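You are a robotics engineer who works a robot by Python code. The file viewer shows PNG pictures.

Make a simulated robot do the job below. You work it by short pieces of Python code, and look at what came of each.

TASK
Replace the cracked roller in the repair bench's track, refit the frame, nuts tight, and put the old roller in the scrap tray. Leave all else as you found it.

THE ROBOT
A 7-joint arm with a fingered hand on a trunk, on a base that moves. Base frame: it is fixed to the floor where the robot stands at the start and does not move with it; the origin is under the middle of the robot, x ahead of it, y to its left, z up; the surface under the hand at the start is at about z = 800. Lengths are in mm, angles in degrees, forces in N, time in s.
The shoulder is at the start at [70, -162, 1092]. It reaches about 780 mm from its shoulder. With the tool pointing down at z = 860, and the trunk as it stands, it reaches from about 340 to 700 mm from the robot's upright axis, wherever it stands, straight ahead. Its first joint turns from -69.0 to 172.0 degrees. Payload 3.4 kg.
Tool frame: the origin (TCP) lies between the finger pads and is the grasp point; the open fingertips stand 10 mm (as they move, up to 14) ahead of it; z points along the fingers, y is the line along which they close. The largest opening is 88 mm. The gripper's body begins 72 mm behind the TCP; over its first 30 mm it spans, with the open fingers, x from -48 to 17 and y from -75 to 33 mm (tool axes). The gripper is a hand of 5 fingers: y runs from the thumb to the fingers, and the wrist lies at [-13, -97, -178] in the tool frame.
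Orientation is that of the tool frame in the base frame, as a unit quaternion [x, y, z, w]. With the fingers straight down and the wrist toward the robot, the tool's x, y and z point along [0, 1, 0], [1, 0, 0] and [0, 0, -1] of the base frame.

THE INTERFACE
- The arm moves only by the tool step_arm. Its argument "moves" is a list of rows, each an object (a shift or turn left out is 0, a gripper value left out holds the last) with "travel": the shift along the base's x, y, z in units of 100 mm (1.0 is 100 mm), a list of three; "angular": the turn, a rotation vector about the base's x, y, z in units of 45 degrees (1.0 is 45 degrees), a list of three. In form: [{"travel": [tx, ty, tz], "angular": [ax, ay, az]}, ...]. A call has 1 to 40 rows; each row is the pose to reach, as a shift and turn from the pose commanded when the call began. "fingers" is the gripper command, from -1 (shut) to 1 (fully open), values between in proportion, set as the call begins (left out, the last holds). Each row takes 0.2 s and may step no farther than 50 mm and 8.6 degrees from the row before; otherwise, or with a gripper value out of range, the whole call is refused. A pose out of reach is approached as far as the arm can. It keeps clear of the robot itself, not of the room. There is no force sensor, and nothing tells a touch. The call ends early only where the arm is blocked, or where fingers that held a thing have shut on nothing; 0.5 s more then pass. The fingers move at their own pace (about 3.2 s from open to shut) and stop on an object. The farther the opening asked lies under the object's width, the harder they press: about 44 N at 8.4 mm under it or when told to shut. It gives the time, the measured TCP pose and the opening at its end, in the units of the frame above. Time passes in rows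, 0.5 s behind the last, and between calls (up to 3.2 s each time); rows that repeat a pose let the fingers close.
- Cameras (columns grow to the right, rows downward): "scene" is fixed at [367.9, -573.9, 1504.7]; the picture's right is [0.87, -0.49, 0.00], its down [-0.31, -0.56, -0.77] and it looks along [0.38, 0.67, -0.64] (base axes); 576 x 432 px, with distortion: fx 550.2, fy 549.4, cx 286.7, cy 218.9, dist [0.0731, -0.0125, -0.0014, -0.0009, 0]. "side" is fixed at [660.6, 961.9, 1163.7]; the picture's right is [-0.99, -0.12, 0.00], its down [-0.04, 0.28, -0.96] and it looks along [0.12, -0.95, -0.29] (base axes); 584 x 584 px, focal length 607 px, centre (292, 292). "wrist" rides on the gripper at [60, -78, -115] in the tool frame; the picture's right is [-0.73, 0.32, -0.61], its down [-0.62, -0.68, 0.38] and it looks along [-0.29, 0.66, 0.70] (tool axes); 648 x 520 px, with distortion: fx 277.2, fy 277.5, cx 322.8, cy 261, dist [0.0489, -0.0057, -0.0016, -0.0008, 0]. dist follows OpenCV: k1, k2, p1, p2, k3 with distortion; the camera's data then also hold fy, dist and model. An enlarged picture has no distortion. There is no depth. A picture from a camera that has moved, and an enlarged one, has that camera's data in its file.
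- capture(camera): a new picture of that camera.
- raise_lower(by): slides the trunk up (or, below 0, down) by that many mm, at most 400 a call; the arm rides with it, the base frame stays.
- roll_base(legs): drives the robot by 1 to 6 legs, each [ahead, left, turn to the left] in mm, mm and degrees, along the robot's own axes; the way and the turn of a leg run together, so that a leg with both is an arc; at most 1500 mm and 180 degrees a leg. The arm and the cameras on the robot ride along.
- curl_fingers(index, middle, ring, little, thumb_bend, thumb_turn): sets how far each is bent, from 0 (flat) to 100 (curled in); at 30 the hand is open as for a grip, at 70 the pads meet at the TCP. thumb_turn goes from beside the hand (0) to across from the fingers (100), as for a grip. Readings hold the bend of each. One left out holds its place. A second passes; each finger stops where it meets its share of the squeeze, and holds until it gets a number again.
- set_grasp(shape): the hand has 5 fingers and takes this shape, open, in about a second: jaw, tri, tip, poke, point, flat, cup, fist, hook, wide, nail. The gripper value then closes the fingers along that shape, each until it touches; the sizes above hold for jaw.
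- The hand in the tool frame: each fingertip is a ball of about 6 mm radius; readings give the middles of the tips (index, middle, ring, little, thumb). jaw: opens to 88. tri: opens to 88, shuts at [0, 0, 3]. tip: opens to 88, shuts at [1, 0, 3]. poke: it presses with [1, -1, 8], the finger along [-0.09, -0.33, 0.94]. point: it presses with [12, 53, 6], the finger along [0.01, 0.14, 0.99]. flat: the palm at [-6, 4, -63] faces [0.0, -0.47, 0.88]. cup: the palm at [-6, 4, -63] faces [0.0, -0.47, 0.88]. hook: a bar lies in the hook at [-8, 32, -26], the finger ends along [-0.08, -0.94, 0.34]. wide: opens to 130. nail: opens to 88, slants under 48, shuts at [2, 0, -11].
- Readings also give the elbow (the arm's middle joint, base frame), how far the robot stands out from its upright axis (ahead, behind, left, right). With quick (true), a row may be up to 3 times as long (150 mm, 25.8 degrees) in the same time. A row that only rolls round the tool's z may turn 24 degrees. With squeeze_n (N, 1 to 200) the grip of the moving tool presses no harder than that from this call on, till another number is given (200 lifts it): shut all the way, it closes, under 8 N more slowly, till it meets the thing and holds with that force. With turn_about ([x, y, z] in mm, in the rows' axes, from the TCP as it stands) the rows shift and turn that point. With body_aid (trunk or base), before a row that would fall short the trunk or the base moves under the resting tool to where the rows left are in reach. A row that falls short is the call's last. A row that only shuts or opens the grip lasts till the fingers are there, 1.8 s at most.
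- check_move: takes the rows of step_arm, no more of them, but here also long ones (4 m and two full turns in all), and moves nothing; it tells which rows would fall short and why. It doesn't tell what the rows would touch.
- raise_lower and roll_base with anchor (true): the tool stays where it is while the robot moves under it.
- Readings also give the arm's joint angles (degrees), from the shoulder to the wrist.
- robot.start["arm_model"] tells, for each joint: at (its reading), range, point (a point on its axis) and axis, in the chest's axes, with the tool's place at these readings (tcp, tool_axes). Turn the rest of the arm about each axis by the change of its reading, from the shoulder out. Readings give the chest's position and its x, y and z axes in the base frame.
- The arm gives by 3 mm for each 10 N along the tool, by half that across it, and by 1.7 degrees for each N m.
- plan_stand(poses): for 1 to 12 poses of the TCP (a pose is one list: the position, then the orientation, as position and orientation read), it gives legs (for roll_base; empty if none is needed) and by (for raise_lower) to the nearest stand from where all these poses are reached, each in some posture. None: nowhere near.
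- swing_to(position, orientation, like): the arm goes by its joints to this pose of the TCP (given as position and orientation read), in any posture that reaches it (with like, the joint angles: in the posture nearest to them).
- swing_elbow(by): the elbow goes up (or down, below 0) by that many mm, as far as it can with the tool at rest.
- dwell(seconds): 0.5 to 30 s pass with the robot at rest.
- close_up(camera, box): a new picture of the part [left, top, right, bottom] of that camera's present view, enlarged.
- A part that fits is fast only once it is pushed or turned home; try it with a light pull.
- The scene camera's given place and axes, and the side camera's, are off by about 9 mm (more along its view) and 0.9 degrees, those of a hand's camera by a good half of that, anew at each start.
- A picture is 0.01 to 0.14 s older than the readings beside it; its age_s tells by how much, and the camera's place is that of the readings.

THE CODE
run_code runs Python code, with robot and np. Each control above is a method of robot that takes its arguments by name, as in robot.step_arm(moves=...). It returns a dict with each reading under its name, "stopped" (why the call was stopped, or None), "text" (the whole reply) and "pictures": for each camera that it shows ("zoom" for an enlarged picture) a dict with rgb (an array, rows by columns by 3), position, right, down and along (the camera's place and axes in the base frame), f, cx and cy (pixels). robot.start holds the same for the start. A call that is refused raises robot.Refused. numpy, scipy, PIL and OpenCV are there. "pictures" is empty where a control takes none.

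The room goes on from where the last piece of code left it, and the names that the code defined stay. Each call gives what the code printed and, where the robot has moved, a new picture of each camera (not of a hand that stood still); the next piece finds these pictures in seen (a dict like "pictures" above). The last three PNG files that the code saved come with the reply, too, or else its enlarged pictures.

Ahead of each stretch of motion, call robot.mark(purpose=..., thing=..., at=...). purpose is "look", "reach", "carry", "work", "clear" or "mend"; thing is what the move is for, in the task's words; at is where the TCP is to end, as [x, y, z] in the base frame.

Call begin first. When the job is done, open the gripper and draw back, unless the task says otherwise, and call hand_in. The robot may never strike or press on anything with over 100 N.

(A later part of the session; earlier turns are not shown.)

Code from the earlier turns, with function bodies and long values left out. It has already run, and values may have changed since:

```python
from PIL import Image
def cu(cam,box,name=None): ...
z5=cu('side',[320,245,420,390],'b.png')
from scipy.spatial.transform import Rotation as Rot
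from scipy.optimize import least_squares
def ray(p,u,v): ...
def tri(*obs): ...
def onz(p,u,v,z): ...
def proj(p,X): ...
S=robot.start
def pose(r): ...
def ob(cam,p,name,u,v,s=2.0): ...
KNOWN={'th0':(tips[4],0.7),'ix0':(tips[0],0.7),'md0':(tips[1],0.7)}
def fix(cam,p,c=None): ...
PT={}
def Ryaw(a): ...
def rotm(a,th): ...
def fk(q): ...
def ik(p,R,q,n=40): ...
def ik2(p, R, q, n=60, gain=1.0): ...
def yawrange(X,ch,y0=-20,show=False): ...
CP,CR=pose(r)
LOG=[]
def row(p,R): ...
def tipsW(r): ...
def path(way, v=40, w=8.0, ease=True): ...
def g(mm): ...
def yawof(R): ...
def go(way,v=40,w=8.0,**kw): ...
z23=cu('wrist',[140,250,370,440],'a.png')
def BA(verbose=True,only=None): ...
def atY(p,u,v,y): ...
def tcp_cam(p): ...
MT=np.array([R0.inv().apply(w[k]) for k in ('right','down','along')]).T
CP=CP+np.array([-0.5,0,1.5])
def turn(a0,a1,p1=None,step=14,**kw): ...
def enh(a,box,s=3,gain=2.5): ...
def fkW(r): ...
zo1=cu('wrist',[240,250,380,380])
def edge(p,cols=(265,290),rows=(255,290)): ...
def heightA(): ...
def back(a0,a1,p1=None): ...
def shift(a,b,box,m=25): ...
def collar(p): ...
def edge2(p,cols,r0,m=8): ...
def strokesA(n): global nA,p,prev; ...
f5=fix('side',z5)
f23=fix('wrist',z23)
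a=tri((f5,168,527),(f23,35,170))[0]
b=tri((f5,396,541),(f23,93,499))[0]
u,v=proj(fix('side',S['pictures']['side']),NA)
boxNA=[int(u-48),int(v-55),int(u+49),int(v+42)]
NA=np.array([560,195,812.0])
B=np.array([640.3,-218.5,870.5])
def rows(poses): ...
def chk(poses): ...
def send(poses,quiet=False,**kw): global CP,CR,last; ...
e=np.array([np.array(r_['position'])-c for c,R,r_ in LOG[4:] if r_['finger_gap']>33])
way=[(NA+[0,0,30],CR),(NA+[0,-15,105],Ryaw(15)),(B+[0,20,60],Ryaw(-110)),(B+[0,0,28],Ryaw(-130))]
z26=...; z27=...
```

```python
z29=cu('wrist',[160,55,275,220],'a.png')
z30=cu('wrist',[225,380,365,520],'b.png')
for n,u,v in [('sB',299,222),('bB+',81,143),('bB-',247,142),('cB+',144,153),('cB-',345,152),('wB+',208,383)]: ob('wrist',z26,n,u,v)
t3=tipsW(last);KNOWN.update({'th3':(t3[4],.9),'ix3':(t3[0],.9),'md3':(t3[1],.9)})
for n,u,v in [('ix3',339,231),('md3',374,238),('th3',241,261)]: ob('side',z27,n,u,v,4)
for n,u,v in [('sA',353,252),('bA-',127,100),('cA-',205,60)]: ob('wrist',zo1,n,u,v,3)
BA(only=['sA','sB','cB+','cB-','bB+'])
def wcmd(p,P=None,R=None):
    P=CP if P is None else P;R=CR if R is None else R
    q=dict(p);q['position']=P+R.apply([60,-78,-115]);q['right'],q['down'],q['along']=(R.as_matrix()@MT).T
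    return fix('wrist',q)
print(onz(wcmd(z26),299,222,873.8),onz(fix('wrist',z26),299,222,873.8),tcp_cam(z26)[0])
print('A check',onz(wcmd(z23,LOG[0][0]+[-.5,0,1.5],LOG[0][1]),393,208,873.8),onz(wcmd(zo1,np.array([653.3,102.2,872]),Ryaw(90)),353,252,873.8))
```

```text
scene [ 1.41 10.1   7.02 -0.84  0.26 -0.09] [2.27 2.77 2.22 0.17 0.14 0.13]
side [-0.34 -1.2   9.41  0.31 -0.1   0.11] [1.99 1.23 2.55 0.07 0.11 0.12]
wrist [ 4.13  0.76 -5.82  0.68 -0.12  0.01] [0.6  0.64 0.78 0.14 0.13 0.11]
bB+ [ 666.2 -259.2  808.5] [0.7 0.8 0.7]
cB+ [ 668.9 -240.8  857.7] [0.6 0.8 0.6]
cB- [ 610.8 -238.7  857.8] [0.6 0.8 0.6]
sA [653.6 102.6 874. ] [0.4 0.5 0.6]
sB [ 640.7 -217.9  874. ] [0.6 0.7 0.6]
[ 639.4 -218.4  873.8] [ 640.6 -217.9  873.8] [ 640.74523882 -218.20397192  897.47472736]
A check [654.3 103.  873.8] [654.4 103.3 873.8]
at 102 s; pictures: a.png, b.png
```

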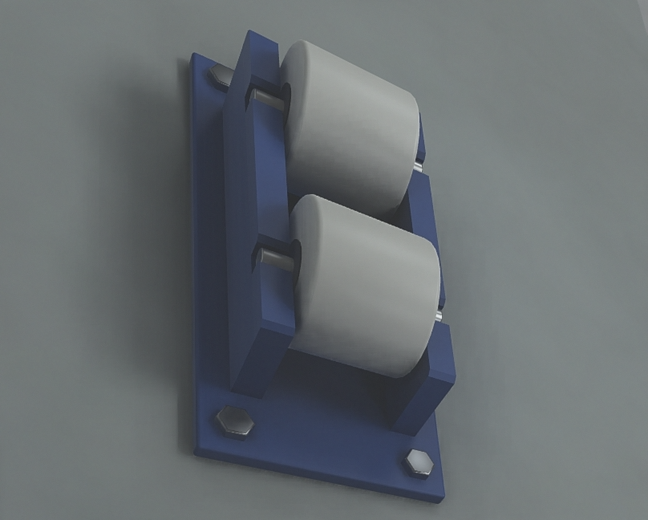

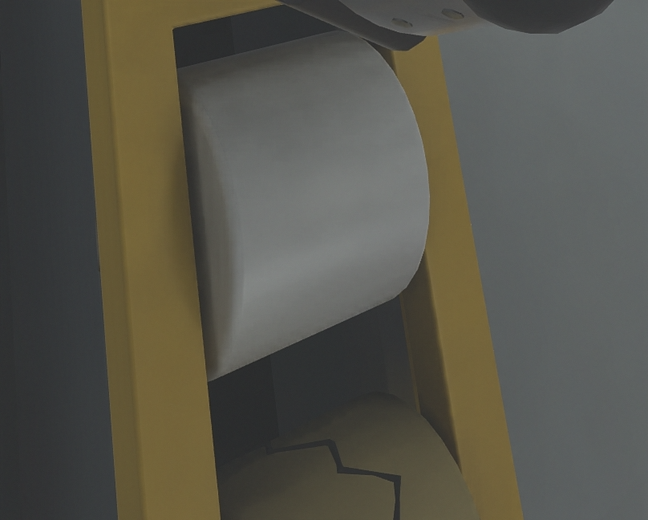

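```python
B=np.array([640.2,-218.3,870.6])
r=go([(B,Ryaw(-150))],v=15,fingers=g(40))
boxB=[328,215,425,312]
zB0=cu('side',boxB);wB0=cu('wrist',[240,250,380,380])
r=send([(CP,CR)],fingers=-1,squeeze_n=25)
za=cu('wrist',[240,250,380,380])
robot.mark(purpose='work',thing='right nut of the frame',at=list(B))
r=turn(-150,35,p1=CP+[0,0,0.6],step=16);print(r['joint angles'])
zb=cu('wrist',[240,250,380,380]);zs=cu('side',boxB)
Image.fromarray(np.hstack([enh(z['rgb'],(160,40,500,460),1,2) for z in (wB0,za,zb)])).save('c.png')
Image.fromarray(np.hstack([enh(z['rgb'],(230,270,370,390),2.5) for z in (z27,zB0,zs)])).save('a.png')
```

```text
t 103.5 P [ 639.3 -218.2  869.7] err [-0.9  0.1 -0.9] yaw -150.0 rerr [ 0.1 -0.1 -0. ] gap 39.7 tips [[8.0, 26.5, 2.6], [-7.9, 26.5, 1.9], [0.2, -26.3, 2.1]]
t 105.5 P [ 640.  -219.   868.8] err [-0.2 -0.7 -1.8] yaw -149.8 rerr [ 0.1 -0.1  0.2] gap 18.3 tips [[6.9, 14.7, 2.9], [-7.9, 14.2, 2.3], [1.1, -18.9, 2.3]]
t 108.6 P [ 640.3 -217.5  871.2] err [0.1 0.8 0. ] yaw 35.2 rerr [-0.2 -0.   0.2] gap 16.4 tips [[7.9, 13.9, 2.7], [-4.6, 16.0, 3.2], [0.7, -17.7, 1.7]]
[102.0, 56.9, -145.1, 110.3, -150.0, 15.4, -116.7]
at 109 s; pictures: scene, wrist, side, c.png, a.png
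```

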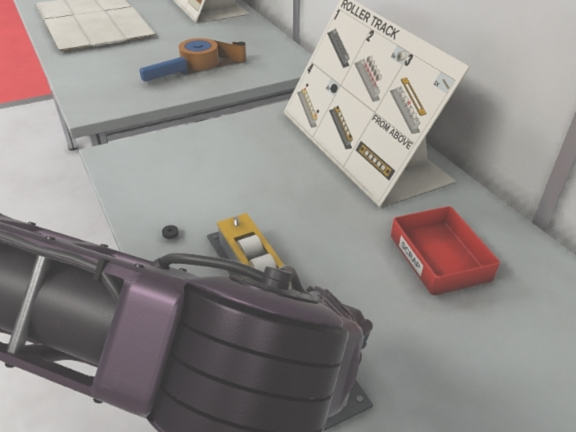

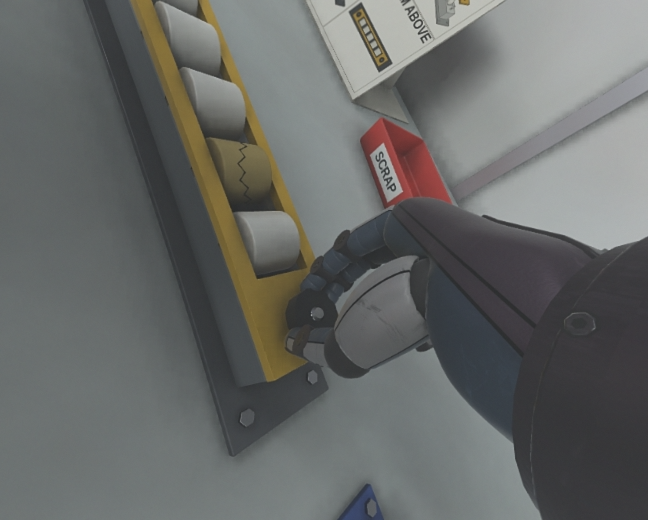

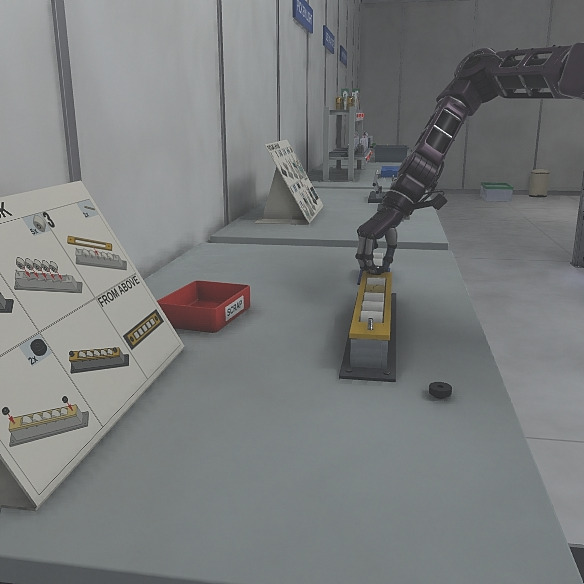

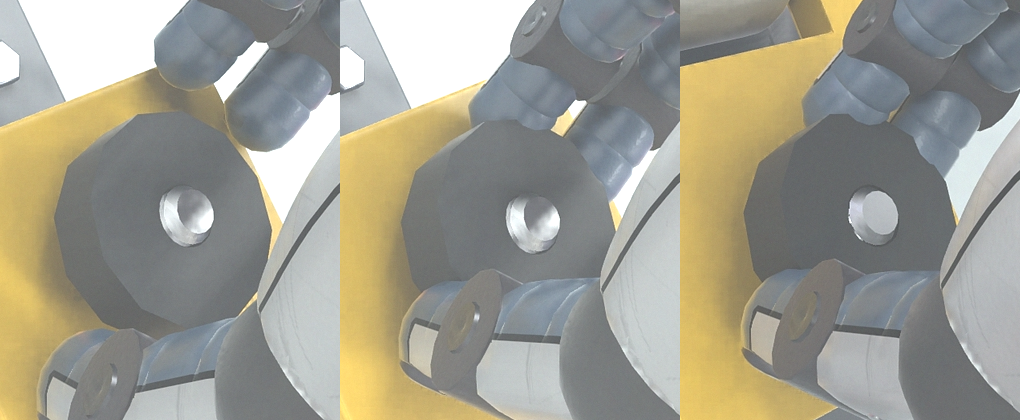

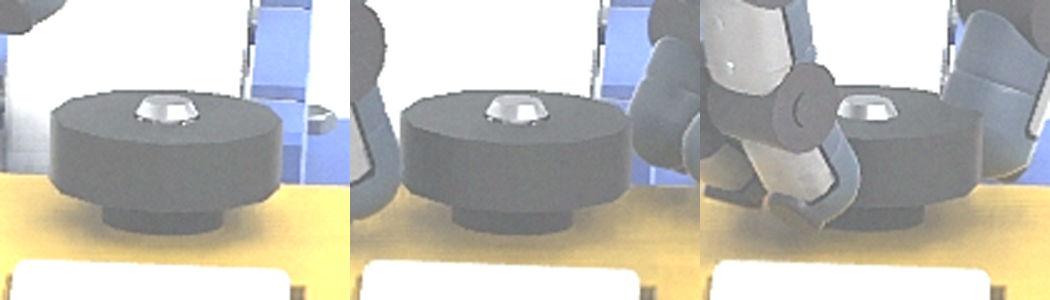

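```python
colsB=(311,322)
EB=edge2(zB0,colsB,307);kB=0.347
def hB(p,exp): return (EB-edge2(p,colsB,EB-exp/kB,7))*kB
print(EB,hB(zs,0.6))
z31=cu('wrist',[130,60,330,290]);z31pose=(CP.copy(),CR)
HB=[hB(zs,0.6)];ims=[]
for k in range(8):
    back(35,-150,p1=B+[0,0,0.64*(k+1)])
    h0=hB(cu('side',boxB),HB[-1])
    send([(CP,CR)],fingers=-1,squeeze_n=12,quiet=True)
    r=turn(-150,35,p1=CP+[0,0,2.2 if h0>3.6 else 0.9],step=21,quiet=True)
    cur=cu('side',boxB);h1=hB(cur,h0+1.2);HB.append(h1)
    print(k+2,round(h0,2),round(h1,2),r['position'],r['finger_gap'],r['joint angles'])
    ims.append(enh(cur['rgb'],(270,270,350,390),1.5))
    if h1-h0>1.2 or h1-h0<0.3: break
Image.fromarray(np.hstack(ims)).save('a.png')
refB=(cu('wrist',[240,250,380,380],'c.png'),CP.copy(),CR)
```

```text
306.34946060804185 0.6724375339954153
2 0.68 1.31 [640.4, -217.7, 871.5] 21.0 [100.3, 58.5, -141.8, 110.4, -143.9, 16.7, -124.3]
3 1.31 1.98 [640.6, -216.8, 870.9] 20.4 [99.4, 59.1, -140.6, 110.6, -143.4, 17.2, -125.4]
4 1.97 2.65 [641.7, -218.1, 872.4] 19.1 [99.9, 58.8, -141.3, 110.5, -144.1, 17.0, -124.6]
5 2.66 3.36 [640.9, -217.0, 873.5] 21.1 [100.7, 59.2, -141.3, 110.9, -141.9, 16.9, -126.8]
6 3.36 3.98 [639.8, -217.9, 873.0] 21.7 [100.0, 58.8, -141.3, 110.6, -143.1, 17.0, -125.2]
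7 3.97 4.62 [640.9, -215.8, 874.8] 18.7 [100.2, 59.4, -140.5, 111.0, -140.5, 17.6, -127.6]
8 4.61 6.87 [639.6, -217.7, 876.6] 20.5 [100.4, 59.3, -141.1, 110.9, -141.8, 17.1, -126.6]
at 166 s; pictures: scene, wrist, side, a.png, c.png
```

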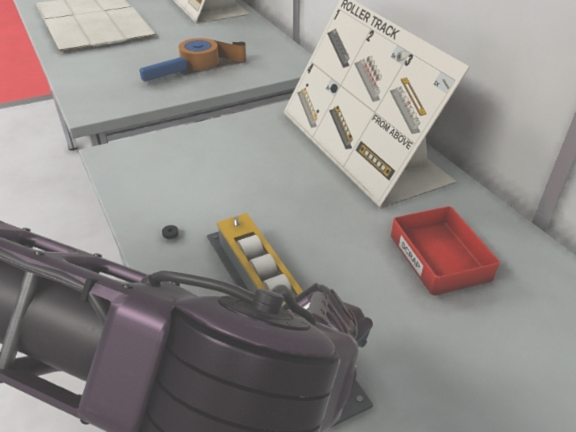

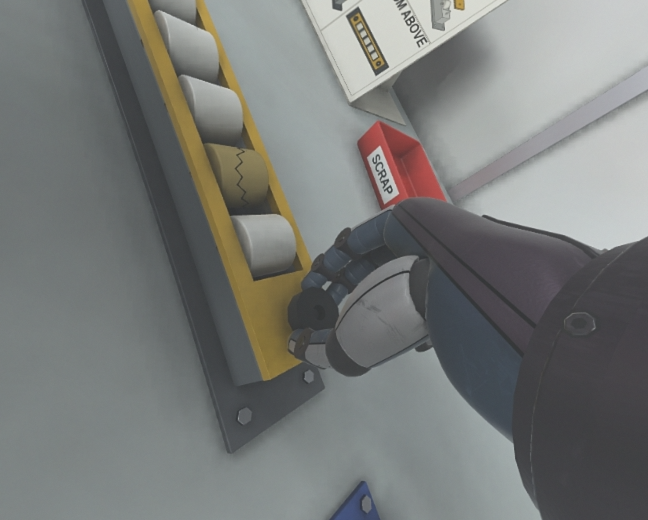

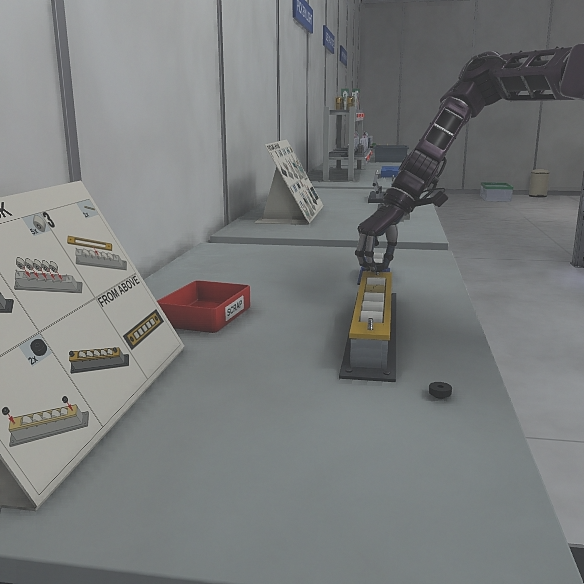

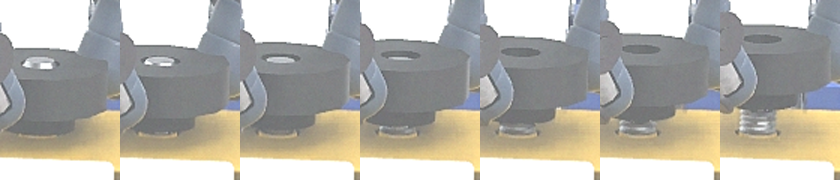

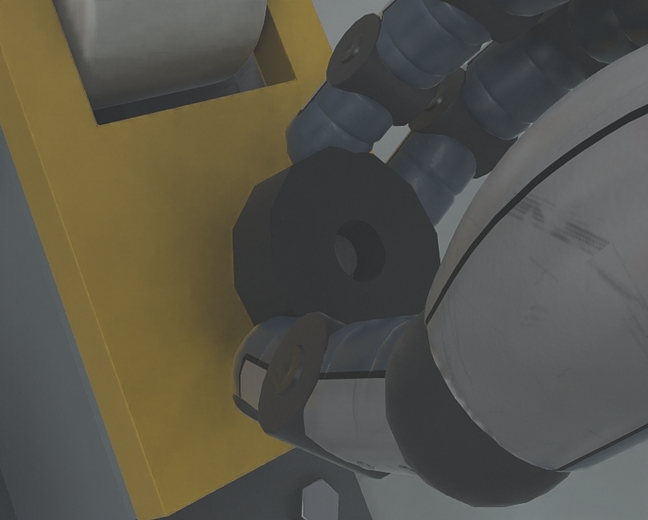

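```python
NB=np.array([545,-320,812.2])
way=[([585,-280,897],Ryaw(0)),(NB+[0,0,40],Ryaw(-20)),(NB+[0,0,6],Ryaw(-25))]
c=chk([(CP+[0,0,22],CR)]+way+[(NB,Ryaw(-25))]);print(c,CP)
if c.startswith('every'):
    robot.mark(purpose='carry',thing='right nut of the frame',at=list(NB))
    r=go([(CP+[0,0,22],CR)],v=7)
    zs=cu('side',boxB,'b.png')
    assert r['position'][2]>896 and r['finger_gap']>15
    ps=path(way,v=30)+[(NB+[0,0,2.5],Ryaw(-25)),(NB,Ryaw(-25))]
    r=send(ps)
    zz=cu('wrist',[240,250,380,380],'a.png')
    u,v=proj(fix('side',S['pictures']['side']),NB)
    boxNB=[int(u-48),int(v-55),int(u+49),int(v+42)];zs=cu('side',boxNB,'c.png')
```

```text
would fall short: row 4, 5 (row 4: joint 5 at its end (1 is at the shoulder); short by 22.0 mm and 3.0 degrees; another posture of the arm reaches the last pose; with body_aid the robot looks for a place from which the rows are in reach) [ 640.2  -218.3   877.28]
at 166 s; pictures: scene, wrist, side
```

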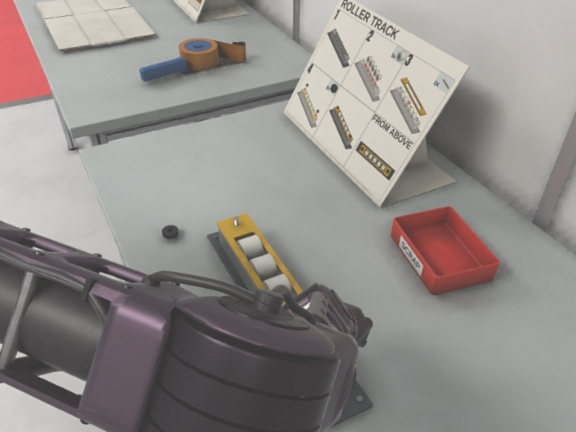

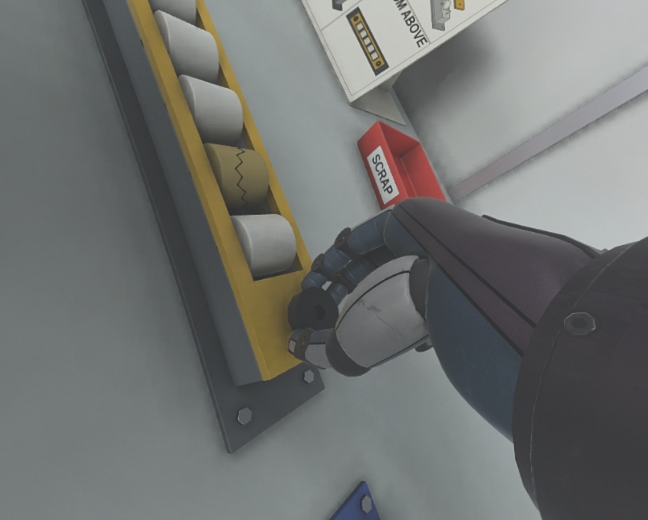

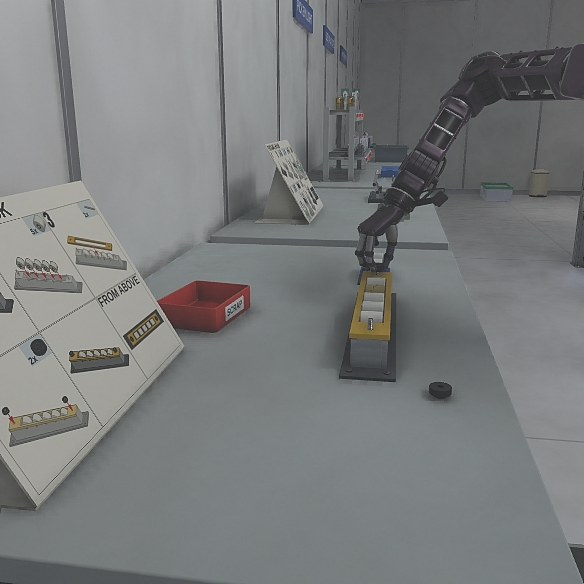

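```python
TY=np.degrees(np.arctan2(-(653.5-640.2),102.2+218.3));print('track yaw',TY)
C=np.array([(653.5+640.2)/2,(102.2-218.3)/2,858])
for NB_,ya in (([770,-300,812.2],0),([760,-270,812.2],10),([545,-300,812.2],-60)):
    NB_=np.array(NB_)
    print(NB_,chk([(CP+[0,0,22],CR),(NB_+[0,0,85],Ryaw(ya)),(NB_+[0,0,40],Ryaw(ya)),(NB_,Ryaw(ya)),(NB_+[0,0,100],Ryaw(ya)),(C+[0,0,50],Ryaw(TY)),(C,Ryaw(TY))]))
NB_=np.array([770,-300,812.2])
pre=[(NB_+[0,0,85],Ryaw(0)),(NB_,Ryaw(0)),(NB_+[0,0,100],Ryaw(0)),(C+[0,0,50],Ryaw(TY)),(C,Ryaw(TY)),(C+[0,0,40],Ryaw(TY))]
for dx in (-105,125):
    print(dx,chk(pre+[(C+[dx,0,40],Ryaw(TY)),(C+[dx,0,0],Ryaw(TY)),(C+[dx,0,-50],Ryaw(TY)),(C+[dx,0,50],Ryaw(TY))]))
    print(ik2(C+[dx,0,-50]-np.array([187.7,-1,1219.5]),Ryaw(TY),np.array(last['joint angles']))[0].round())
```

```text
track yaw -2.37627737073113
[ 770.  -300.   812.2] every row is in reach
[ 760.  -270.   812.2] every row is in reach
[ 545.  -300.   812.2] would fall short: row 2, 5, 6 (row 2: joint 3, 6 at its end (1 is at the shoulder); short by 15.0 mm and 11.0 degrees; another posture of the arm reaches the last pose; with body_aid the robot looks for a place from which the rows are in reach)
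-105 every row is in reach
[  82.   17. -143.  125. -164.   81.  -39.]
125 every row is in reach
[  75.   20. -115.   75. -143.   48.  -89.]
at 166 s; pictures: scene, wrist, side
```

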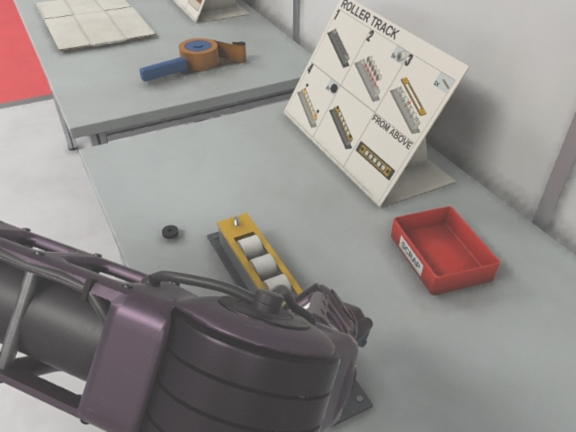

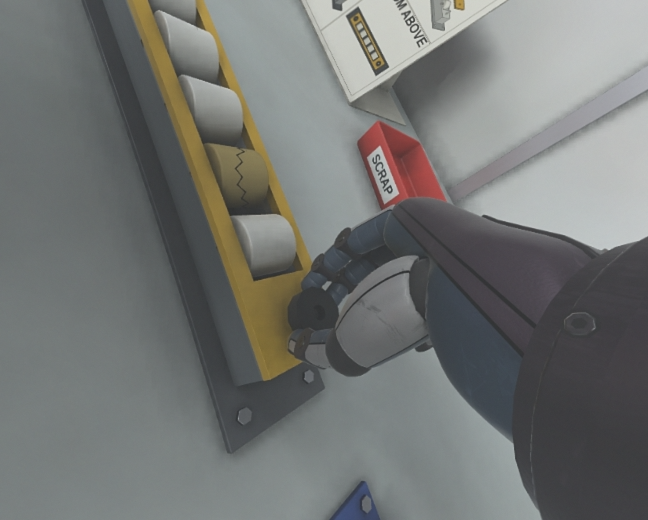

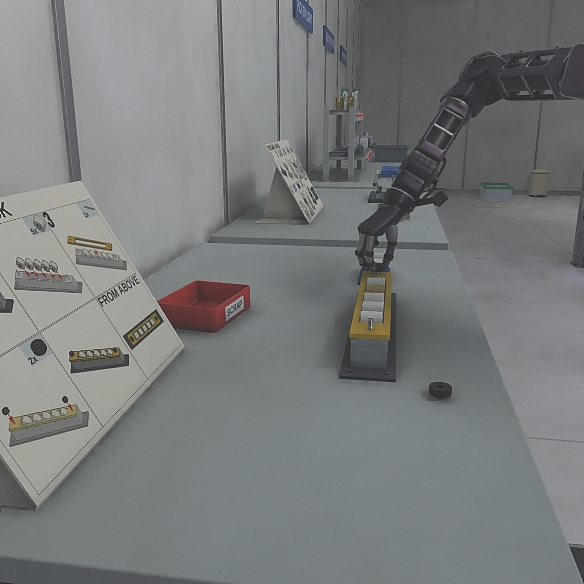

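```python
NB=np.array([768,-315,812.4])
way=[([725,-280,897],Ryaw(15)),(NB+[0,0,40],Ryaw(0)),(NB+[0,0,6],Ryaw(0))]
c=chk([(CP+[0,0,22],CR)]+way+[(NB,Ryaw(0))]);print(c,CP)
if c.startswith('every'):
    robot.mark(purpose='carry',thing='right nut of the frame',at=list(NB))
    r=go([(CP+[0,0,22],CR)],v=7)
    zs=cu('side',boxB,'b.png')
    assert r['position'][2]>896 and r['finger_gap']>15
    ps=path(way,v=30)+[(NB+[0,0,2.5],Ryaw(0)),(NB,Ryaw(0))]
    r=send(ps)
    zz=cu('wrist',[240,250,380,380],'a.png')
    u,v=proj(fix('side',S['pictures']['side']),NB)
    boxNB=[int(u-48),int(v-55),int(u+49),int(v+42)];zs=cu('side',boxNB,'c.png')
```

```text
every row is in reach [ 640.2  -218.3   877.28]
t 167.2 P [ 639.5 -218.   900.6] err [-0.7  0.3  1.3] yaw 35.0 rerr [ 0.1 -0.1 -0. ] gap 20.6 tips [[8.3, 14.9, 2.5], [-7.8, 16.5, 4.0], [-0.2, -17.8, 2.8]]
t 169.7 P [ 768.2 -315.2  810.8] err [ 0.2 -0.2 -1.6] yaw -0.0 rerr [-0.1  0.2  0. ] gap 20.6 tips [[8.3, 14.9, 2.5], [-7.8, 16.5, 4.0], [-0.2, -17.8, 2.8]]
at 170 s; pictures: scene, wrist, side, b.png, a.png, c.png
```

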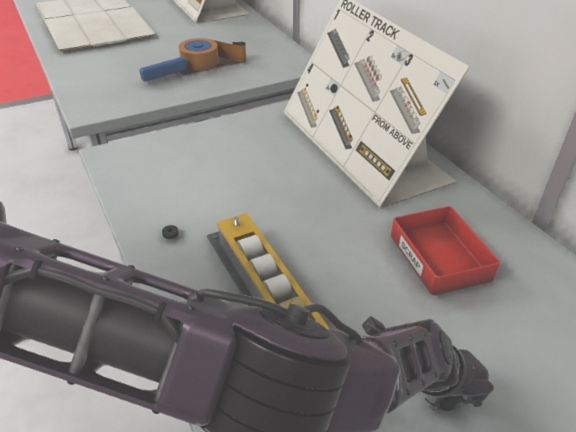

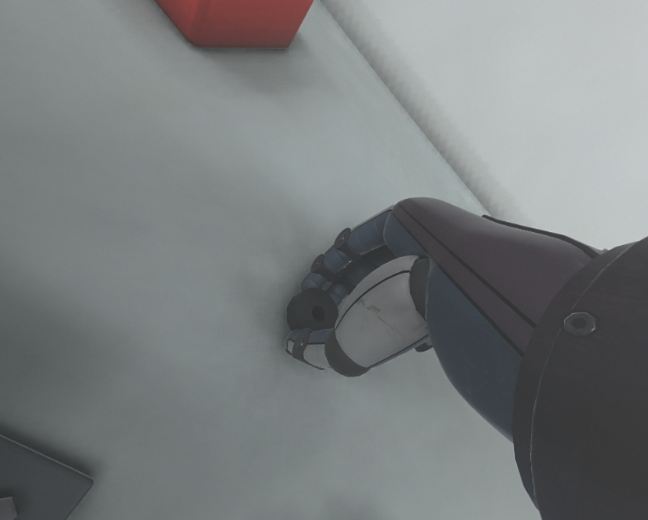

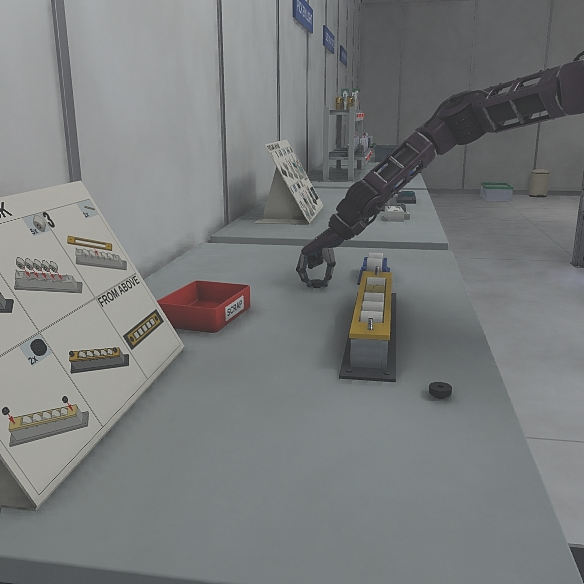

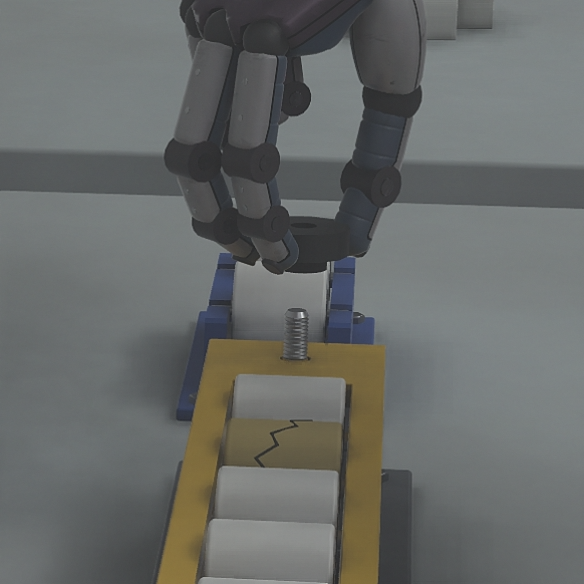

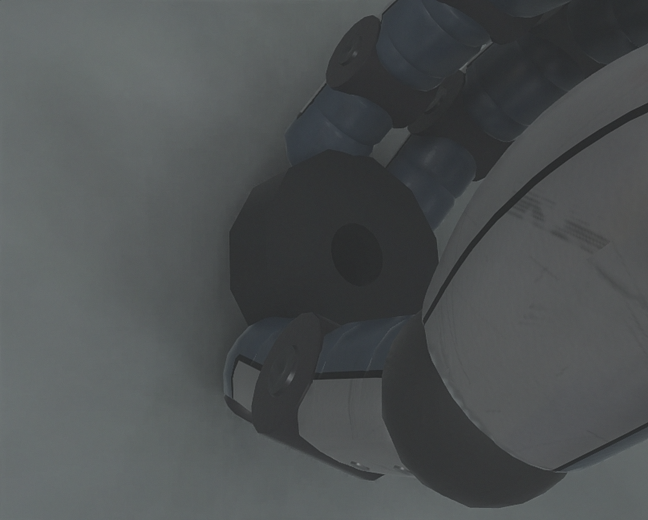

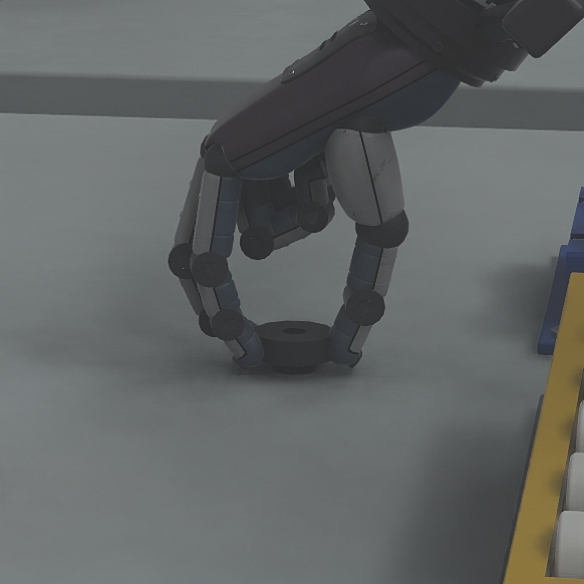

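```python
robot.mark(purpose='clear',thing='right nut of the frame',at=list(NB+[0,0,60]))
r=send([(CP,CR)],fingers=g(42))
zNB=cu('wrist',[240,250,380,380])
C=np.array([646.9,-58.0,858.8]);RT=Ryaw(TY)
robot.mark(purpose='reach',thing='frame',at=list(C))
r=go([(NB+[0,0,25],CR),(NB+[-20,40,95],RT),(C+[5,-20,55],RT),(C+[0,0,25],RT)],fingers=g(76))
z32=cu('wrist',[100,130,460,450],'a.png');z33=cu('side',[325,235,422,332],'b.png');z34=cu('scene',[230,230,340,330],'c.png')
```

```text
t 171.2 P [ 768.1 -315.1  811. ] err [ 0.1 -0.1 -1.4] yaw 0.2 rerr [-0.1  0.2  0.2] gap 42.2 tips [[6.5, 26.9, 2.6], [-6.9, 26.7, 3.5], [0.3, -27.6, 3.1]]
t 174.0 P [644.9 -57.8 884.3] err [-2.   0.2  0.5] yaw -2.3 rerr [-0.1 -0.1  0.1] gap 76.2 tips [[6.8, 44.0, 3.2], [-6.7, 44.6, 2.9], [-0.3, -45.5, 2.9]]
at 174 s; pictures: scene, wrist, side, a.png, b.png, c.png
```

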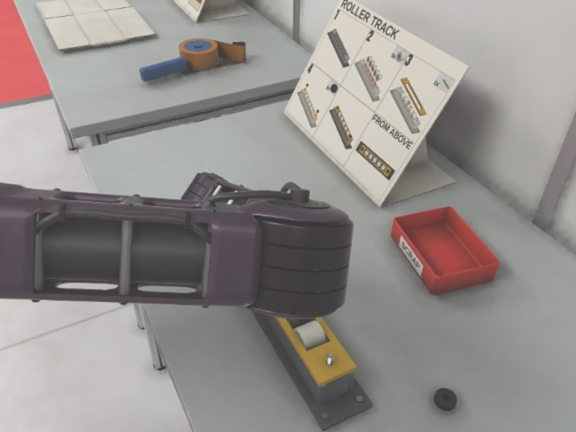

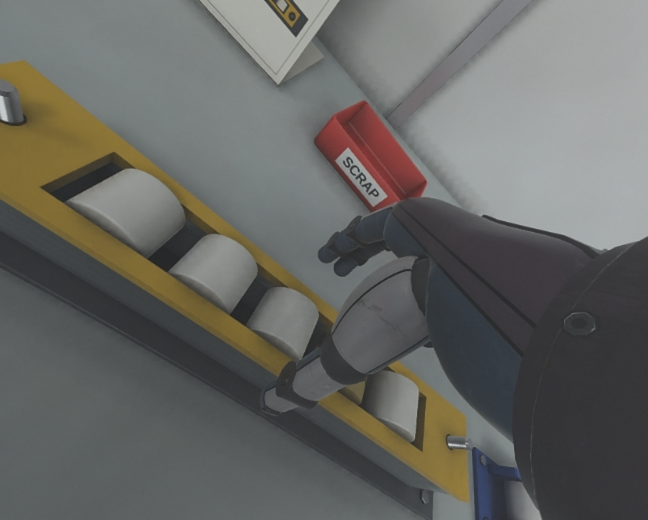

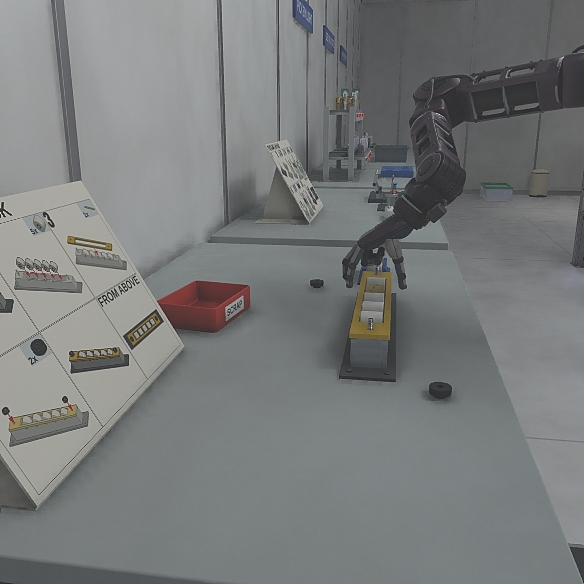

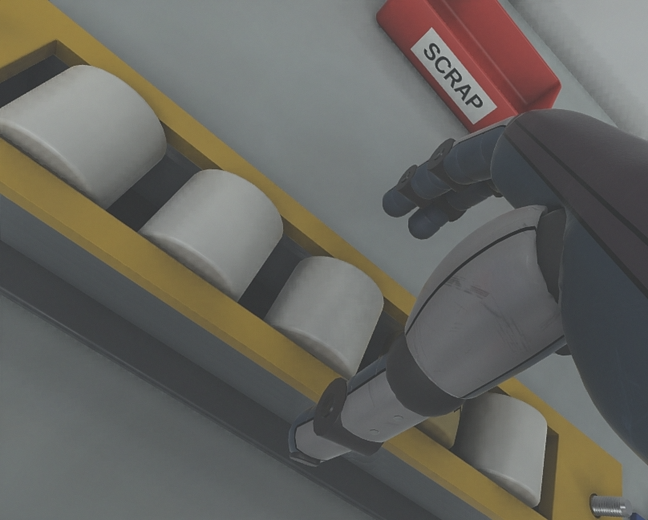

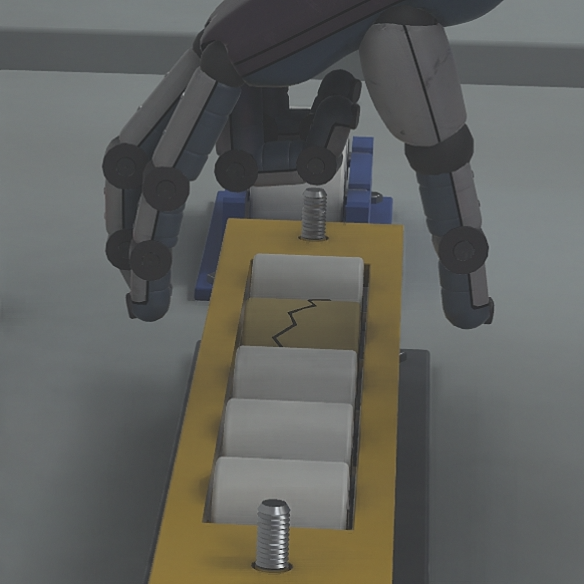

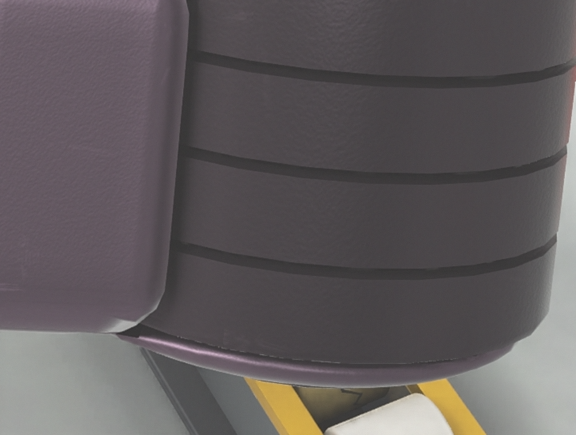

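```python
f33=fix('side',z33)
print(atY(f33,149,299,-53),atY(f33,466,305,-56.4),[ (CP+CR.apply(last['fingertips'][i])).round(1) for i in (0,4)])
C=np.array([647.1,-58.0,858.2])
r=go([(C,RT)],v=14,fingers=g(68))
r=send([(CP,CR)],fingers=-1,squeeze_n=18)
boxT=[325,245,425,345]
gs0=cu('side',boxT,'b.png');gw0=robot.capture(camera='wrist')['pictures']['wrist'];zz=cu('wrist',[220,230,400,420],'a.png')
gwA0=cu('wrist',[0,0,190,170]);gwB0=cu('wrist',[390,360,510,500]);gpose0=(CP.copy(),CR)
```

```text
[689.3 -53.  881.3] [600.2 -56.4 881.5] [array([691.1, -53. , 880.6]), array([601.4, -56.4, 880.9])]
t 174.9 P [647.  -56.9 857.6] err [-0.1  1.1 -0.6] yaw -2.3 rerr [ 0.1 -0.1  0.1] gap 68.0 tips [[6.9, 39.0, 4.5], [-7.1, 40.6, 2.9], [0.8, -40.2, 2.8]]
t 176.5 P [647.1 -57.2 857.9] err [ 0.   0.8 -0.3] yaw -2.3 rerr [ 0.1 -0.1  0.1] gap 49.7 tips [[7.2, 32.0, 3.0], [-6.5, 31.9, 2.9], [-0.2, -33.0, 3.0]]
at 176 s; pictures: scene, wrist, side, b.png, a.png
```

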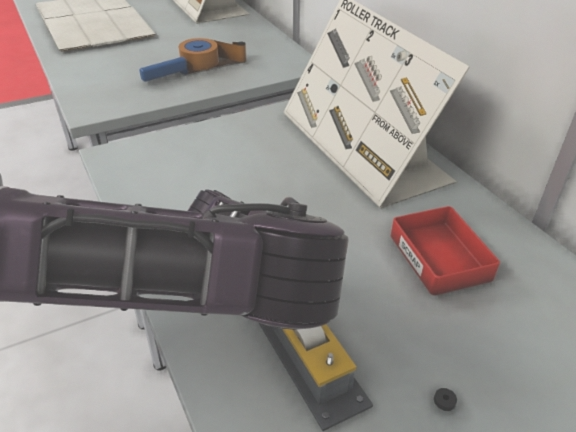

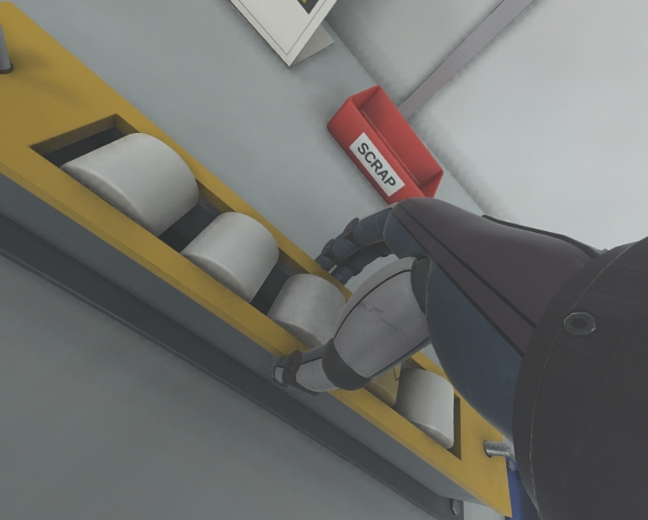

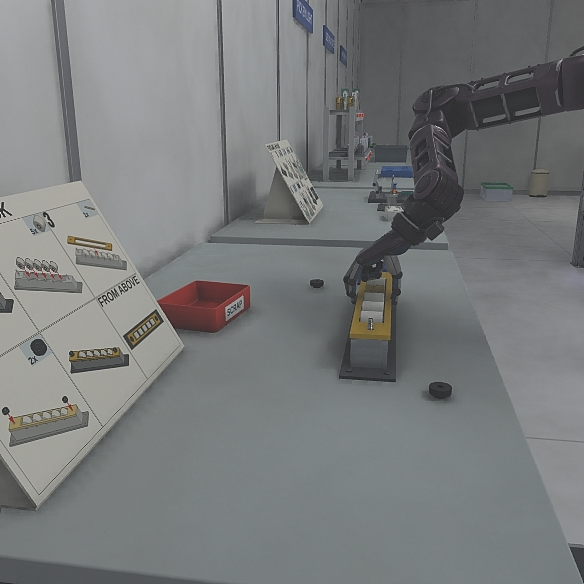

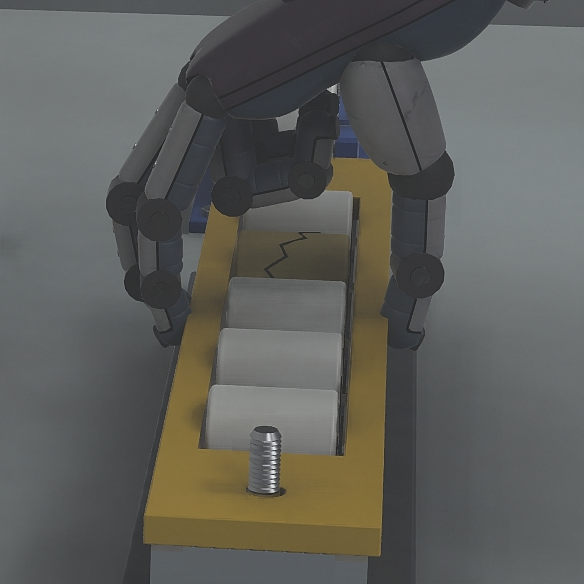

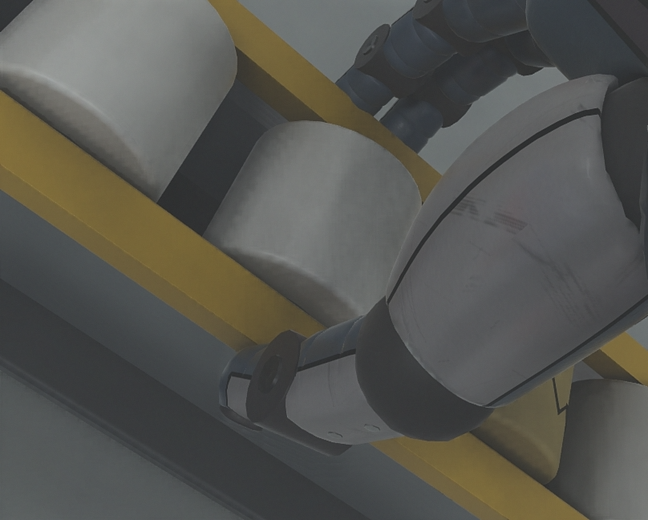

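```python
FP=np.array([778,-58,807.6])
robot.mark(purpose='carry',thing='frame',at=list(FP))
r=go([(CP+[0,0,38],CR)],v=6)
gs1=cu('side',boxT,'b.png');gw1=robot.capture(camera='wrist')['pictures']['wrist']
gwA1=cu('wrist',[0,0,190,170]);gwB1=cu('wrist',[390,360,510,500]);gpose1=(CP.copy(),CR)
Image.fromarray(np.hstack([gwA0['rgb'],gwA1['rgb']])).save('a.png');Image.fromarray(np.hstack([gwB0['rgb'],gwB1['rgb']])).save('c.png')
```

```text
t 178.7 P [647.1 -57.4 895.5] err [ 0.   0.6 -0.7] yaw -2.3 rerr [-0.1 -0.1  0.1] gap 49.7 tips [[9.0, 32.5, 4.1], [-6.5, 31.9, 2.9], [0.9, -33.6, 3.2]]
at 179 s; pictures: scene, wrist, side, b.png, a.png, c.png
```

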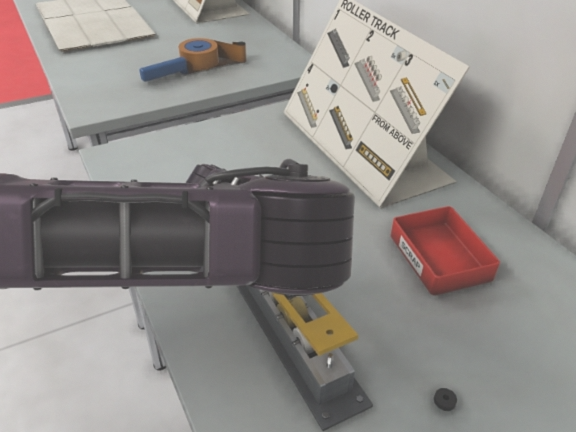

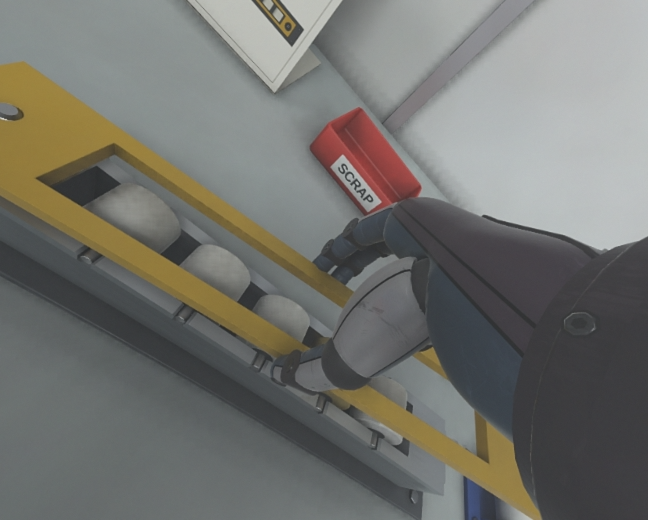

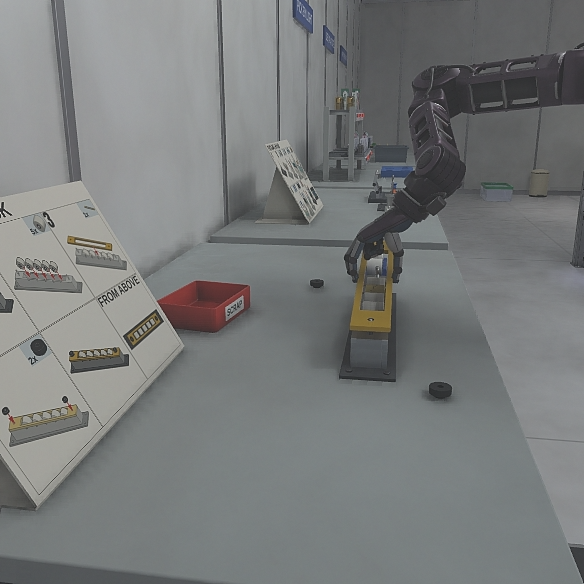

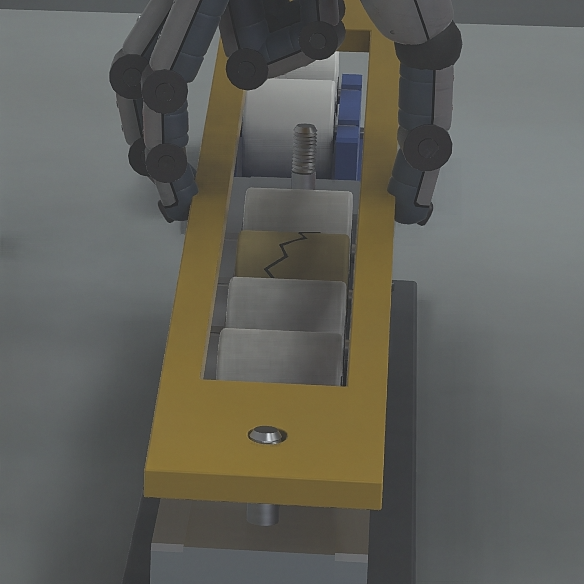

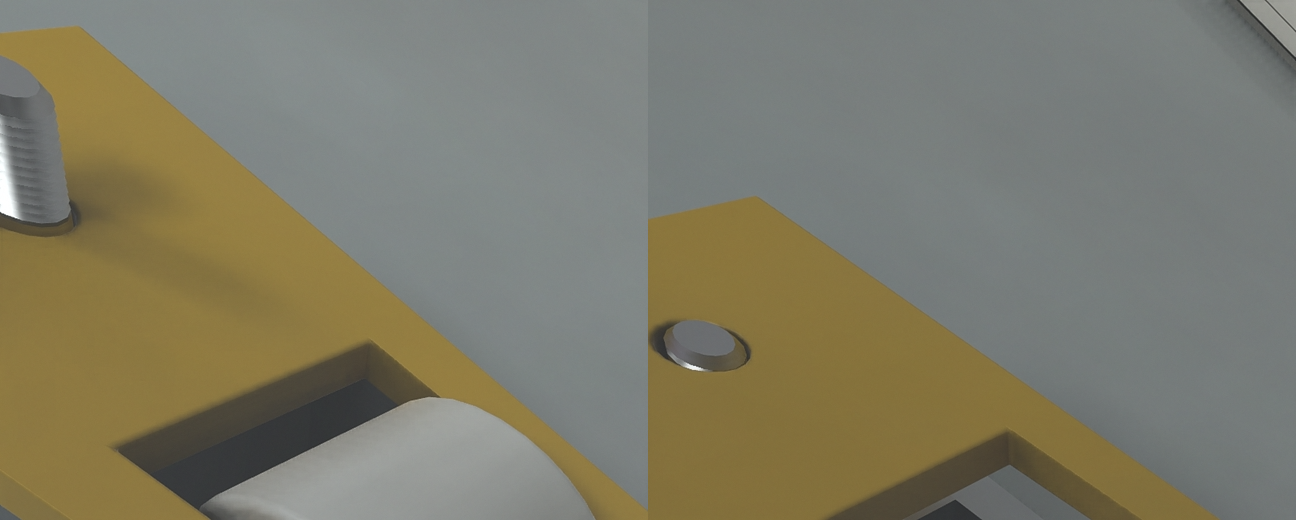

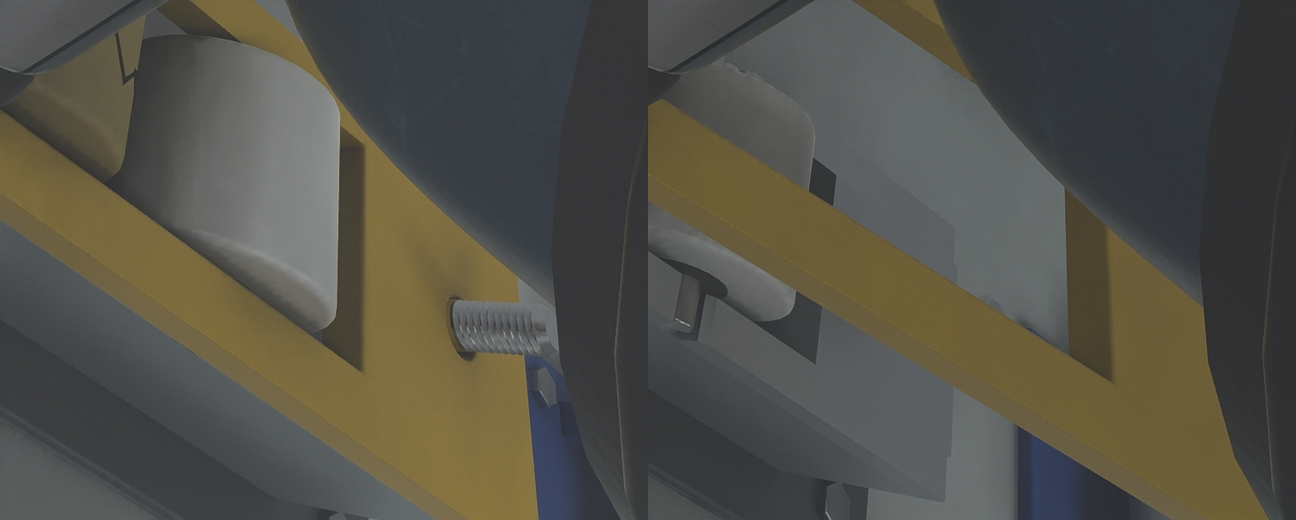

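```python
za=cu('wrist',[0,70,108,157]);zb=cu('side',[335,285,405,355]);zc=cu('scene',[282,290,378,386],'c.png')
Image.fromarray(enh(za['rgb'],(0,150,250,350),3,1.8)).save('a.png');Image.fromarray(enh(zb['rgb'],(200,230,400,430),3,1.8)).save('b.png')
# frame model: track axes (u across, v along), origin at top centre
Rt=Rot.from_euler('z',TY,degrees=True);Ct=np.array([(PT['sA'][0]+PT['sB'][0])/2,(PT['sA'][1]+PT['sB'][1])/2,PT['cA+'][2]])
FM={n:Rt.inv().apply(PT[n]-Ct) for n in ['cA-','cA+','cB-','cB+','wA-','wA+','wB-','wB+']}
L=np.linalg.norm(PT['sA']-PT['sB'])/2;FM['hA']=np.array([0,L,0]);FM['hB']=np.array([0,-L,0])
for n in FM: print(n,FM[n].round(1))
def fitframe(obs,x0=None):
    def res(x):
        R=Rt*Rot.from_rotvec(np.radians(x[3:]))
        return np.concatenate([proj(p,Ct+x[:3]+R.apply(FM[n]))-[u,v] for p,n,u,v in obs])
    s=least_squares(res,np.zeros(6) if x0 is None else x0);x=s.x;R=Rt*Rot.from_rotvec(np.radians(x[3:]))
    print('frame shift',x[:3].round(1),'rot',x[3:].round(2),'res',s.fun.round(0))
    for h,sn in (('hA','sA'),('hB','sB')): print(h,'top',(Ct+x[:3]+R.apply(FM[h])-PT[sn]).round(1),'bottom',(Ct+x[:3]+R.apply(FM[h]-[0,0,7])-PT[sn]).round(1))
    return x
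```

```text
cA- [-2.93e+01  1.82e+02  1.00e-01]
cA+ [ 28.5 181.9   0. ]
cB- [-2.870e+01 -1.824e+02  1.000e-01]
cB+ [  29.4 -182.1    0. ]
wA- [-1.9e+01  1.3e+02  1.0e-01]
wA+ [1.86e+01 1.30e+02 1.00e-01]
wB- [ -18.6 -129.7    0. ]
wB+ [ 1.910e+01 -1.303e+02  1.000e-01]
hA [  0.  160.4   0. ]
hB [   0.  -160.4    0. ]
at 179 s; pictures: c.png, a.png, b.png
```

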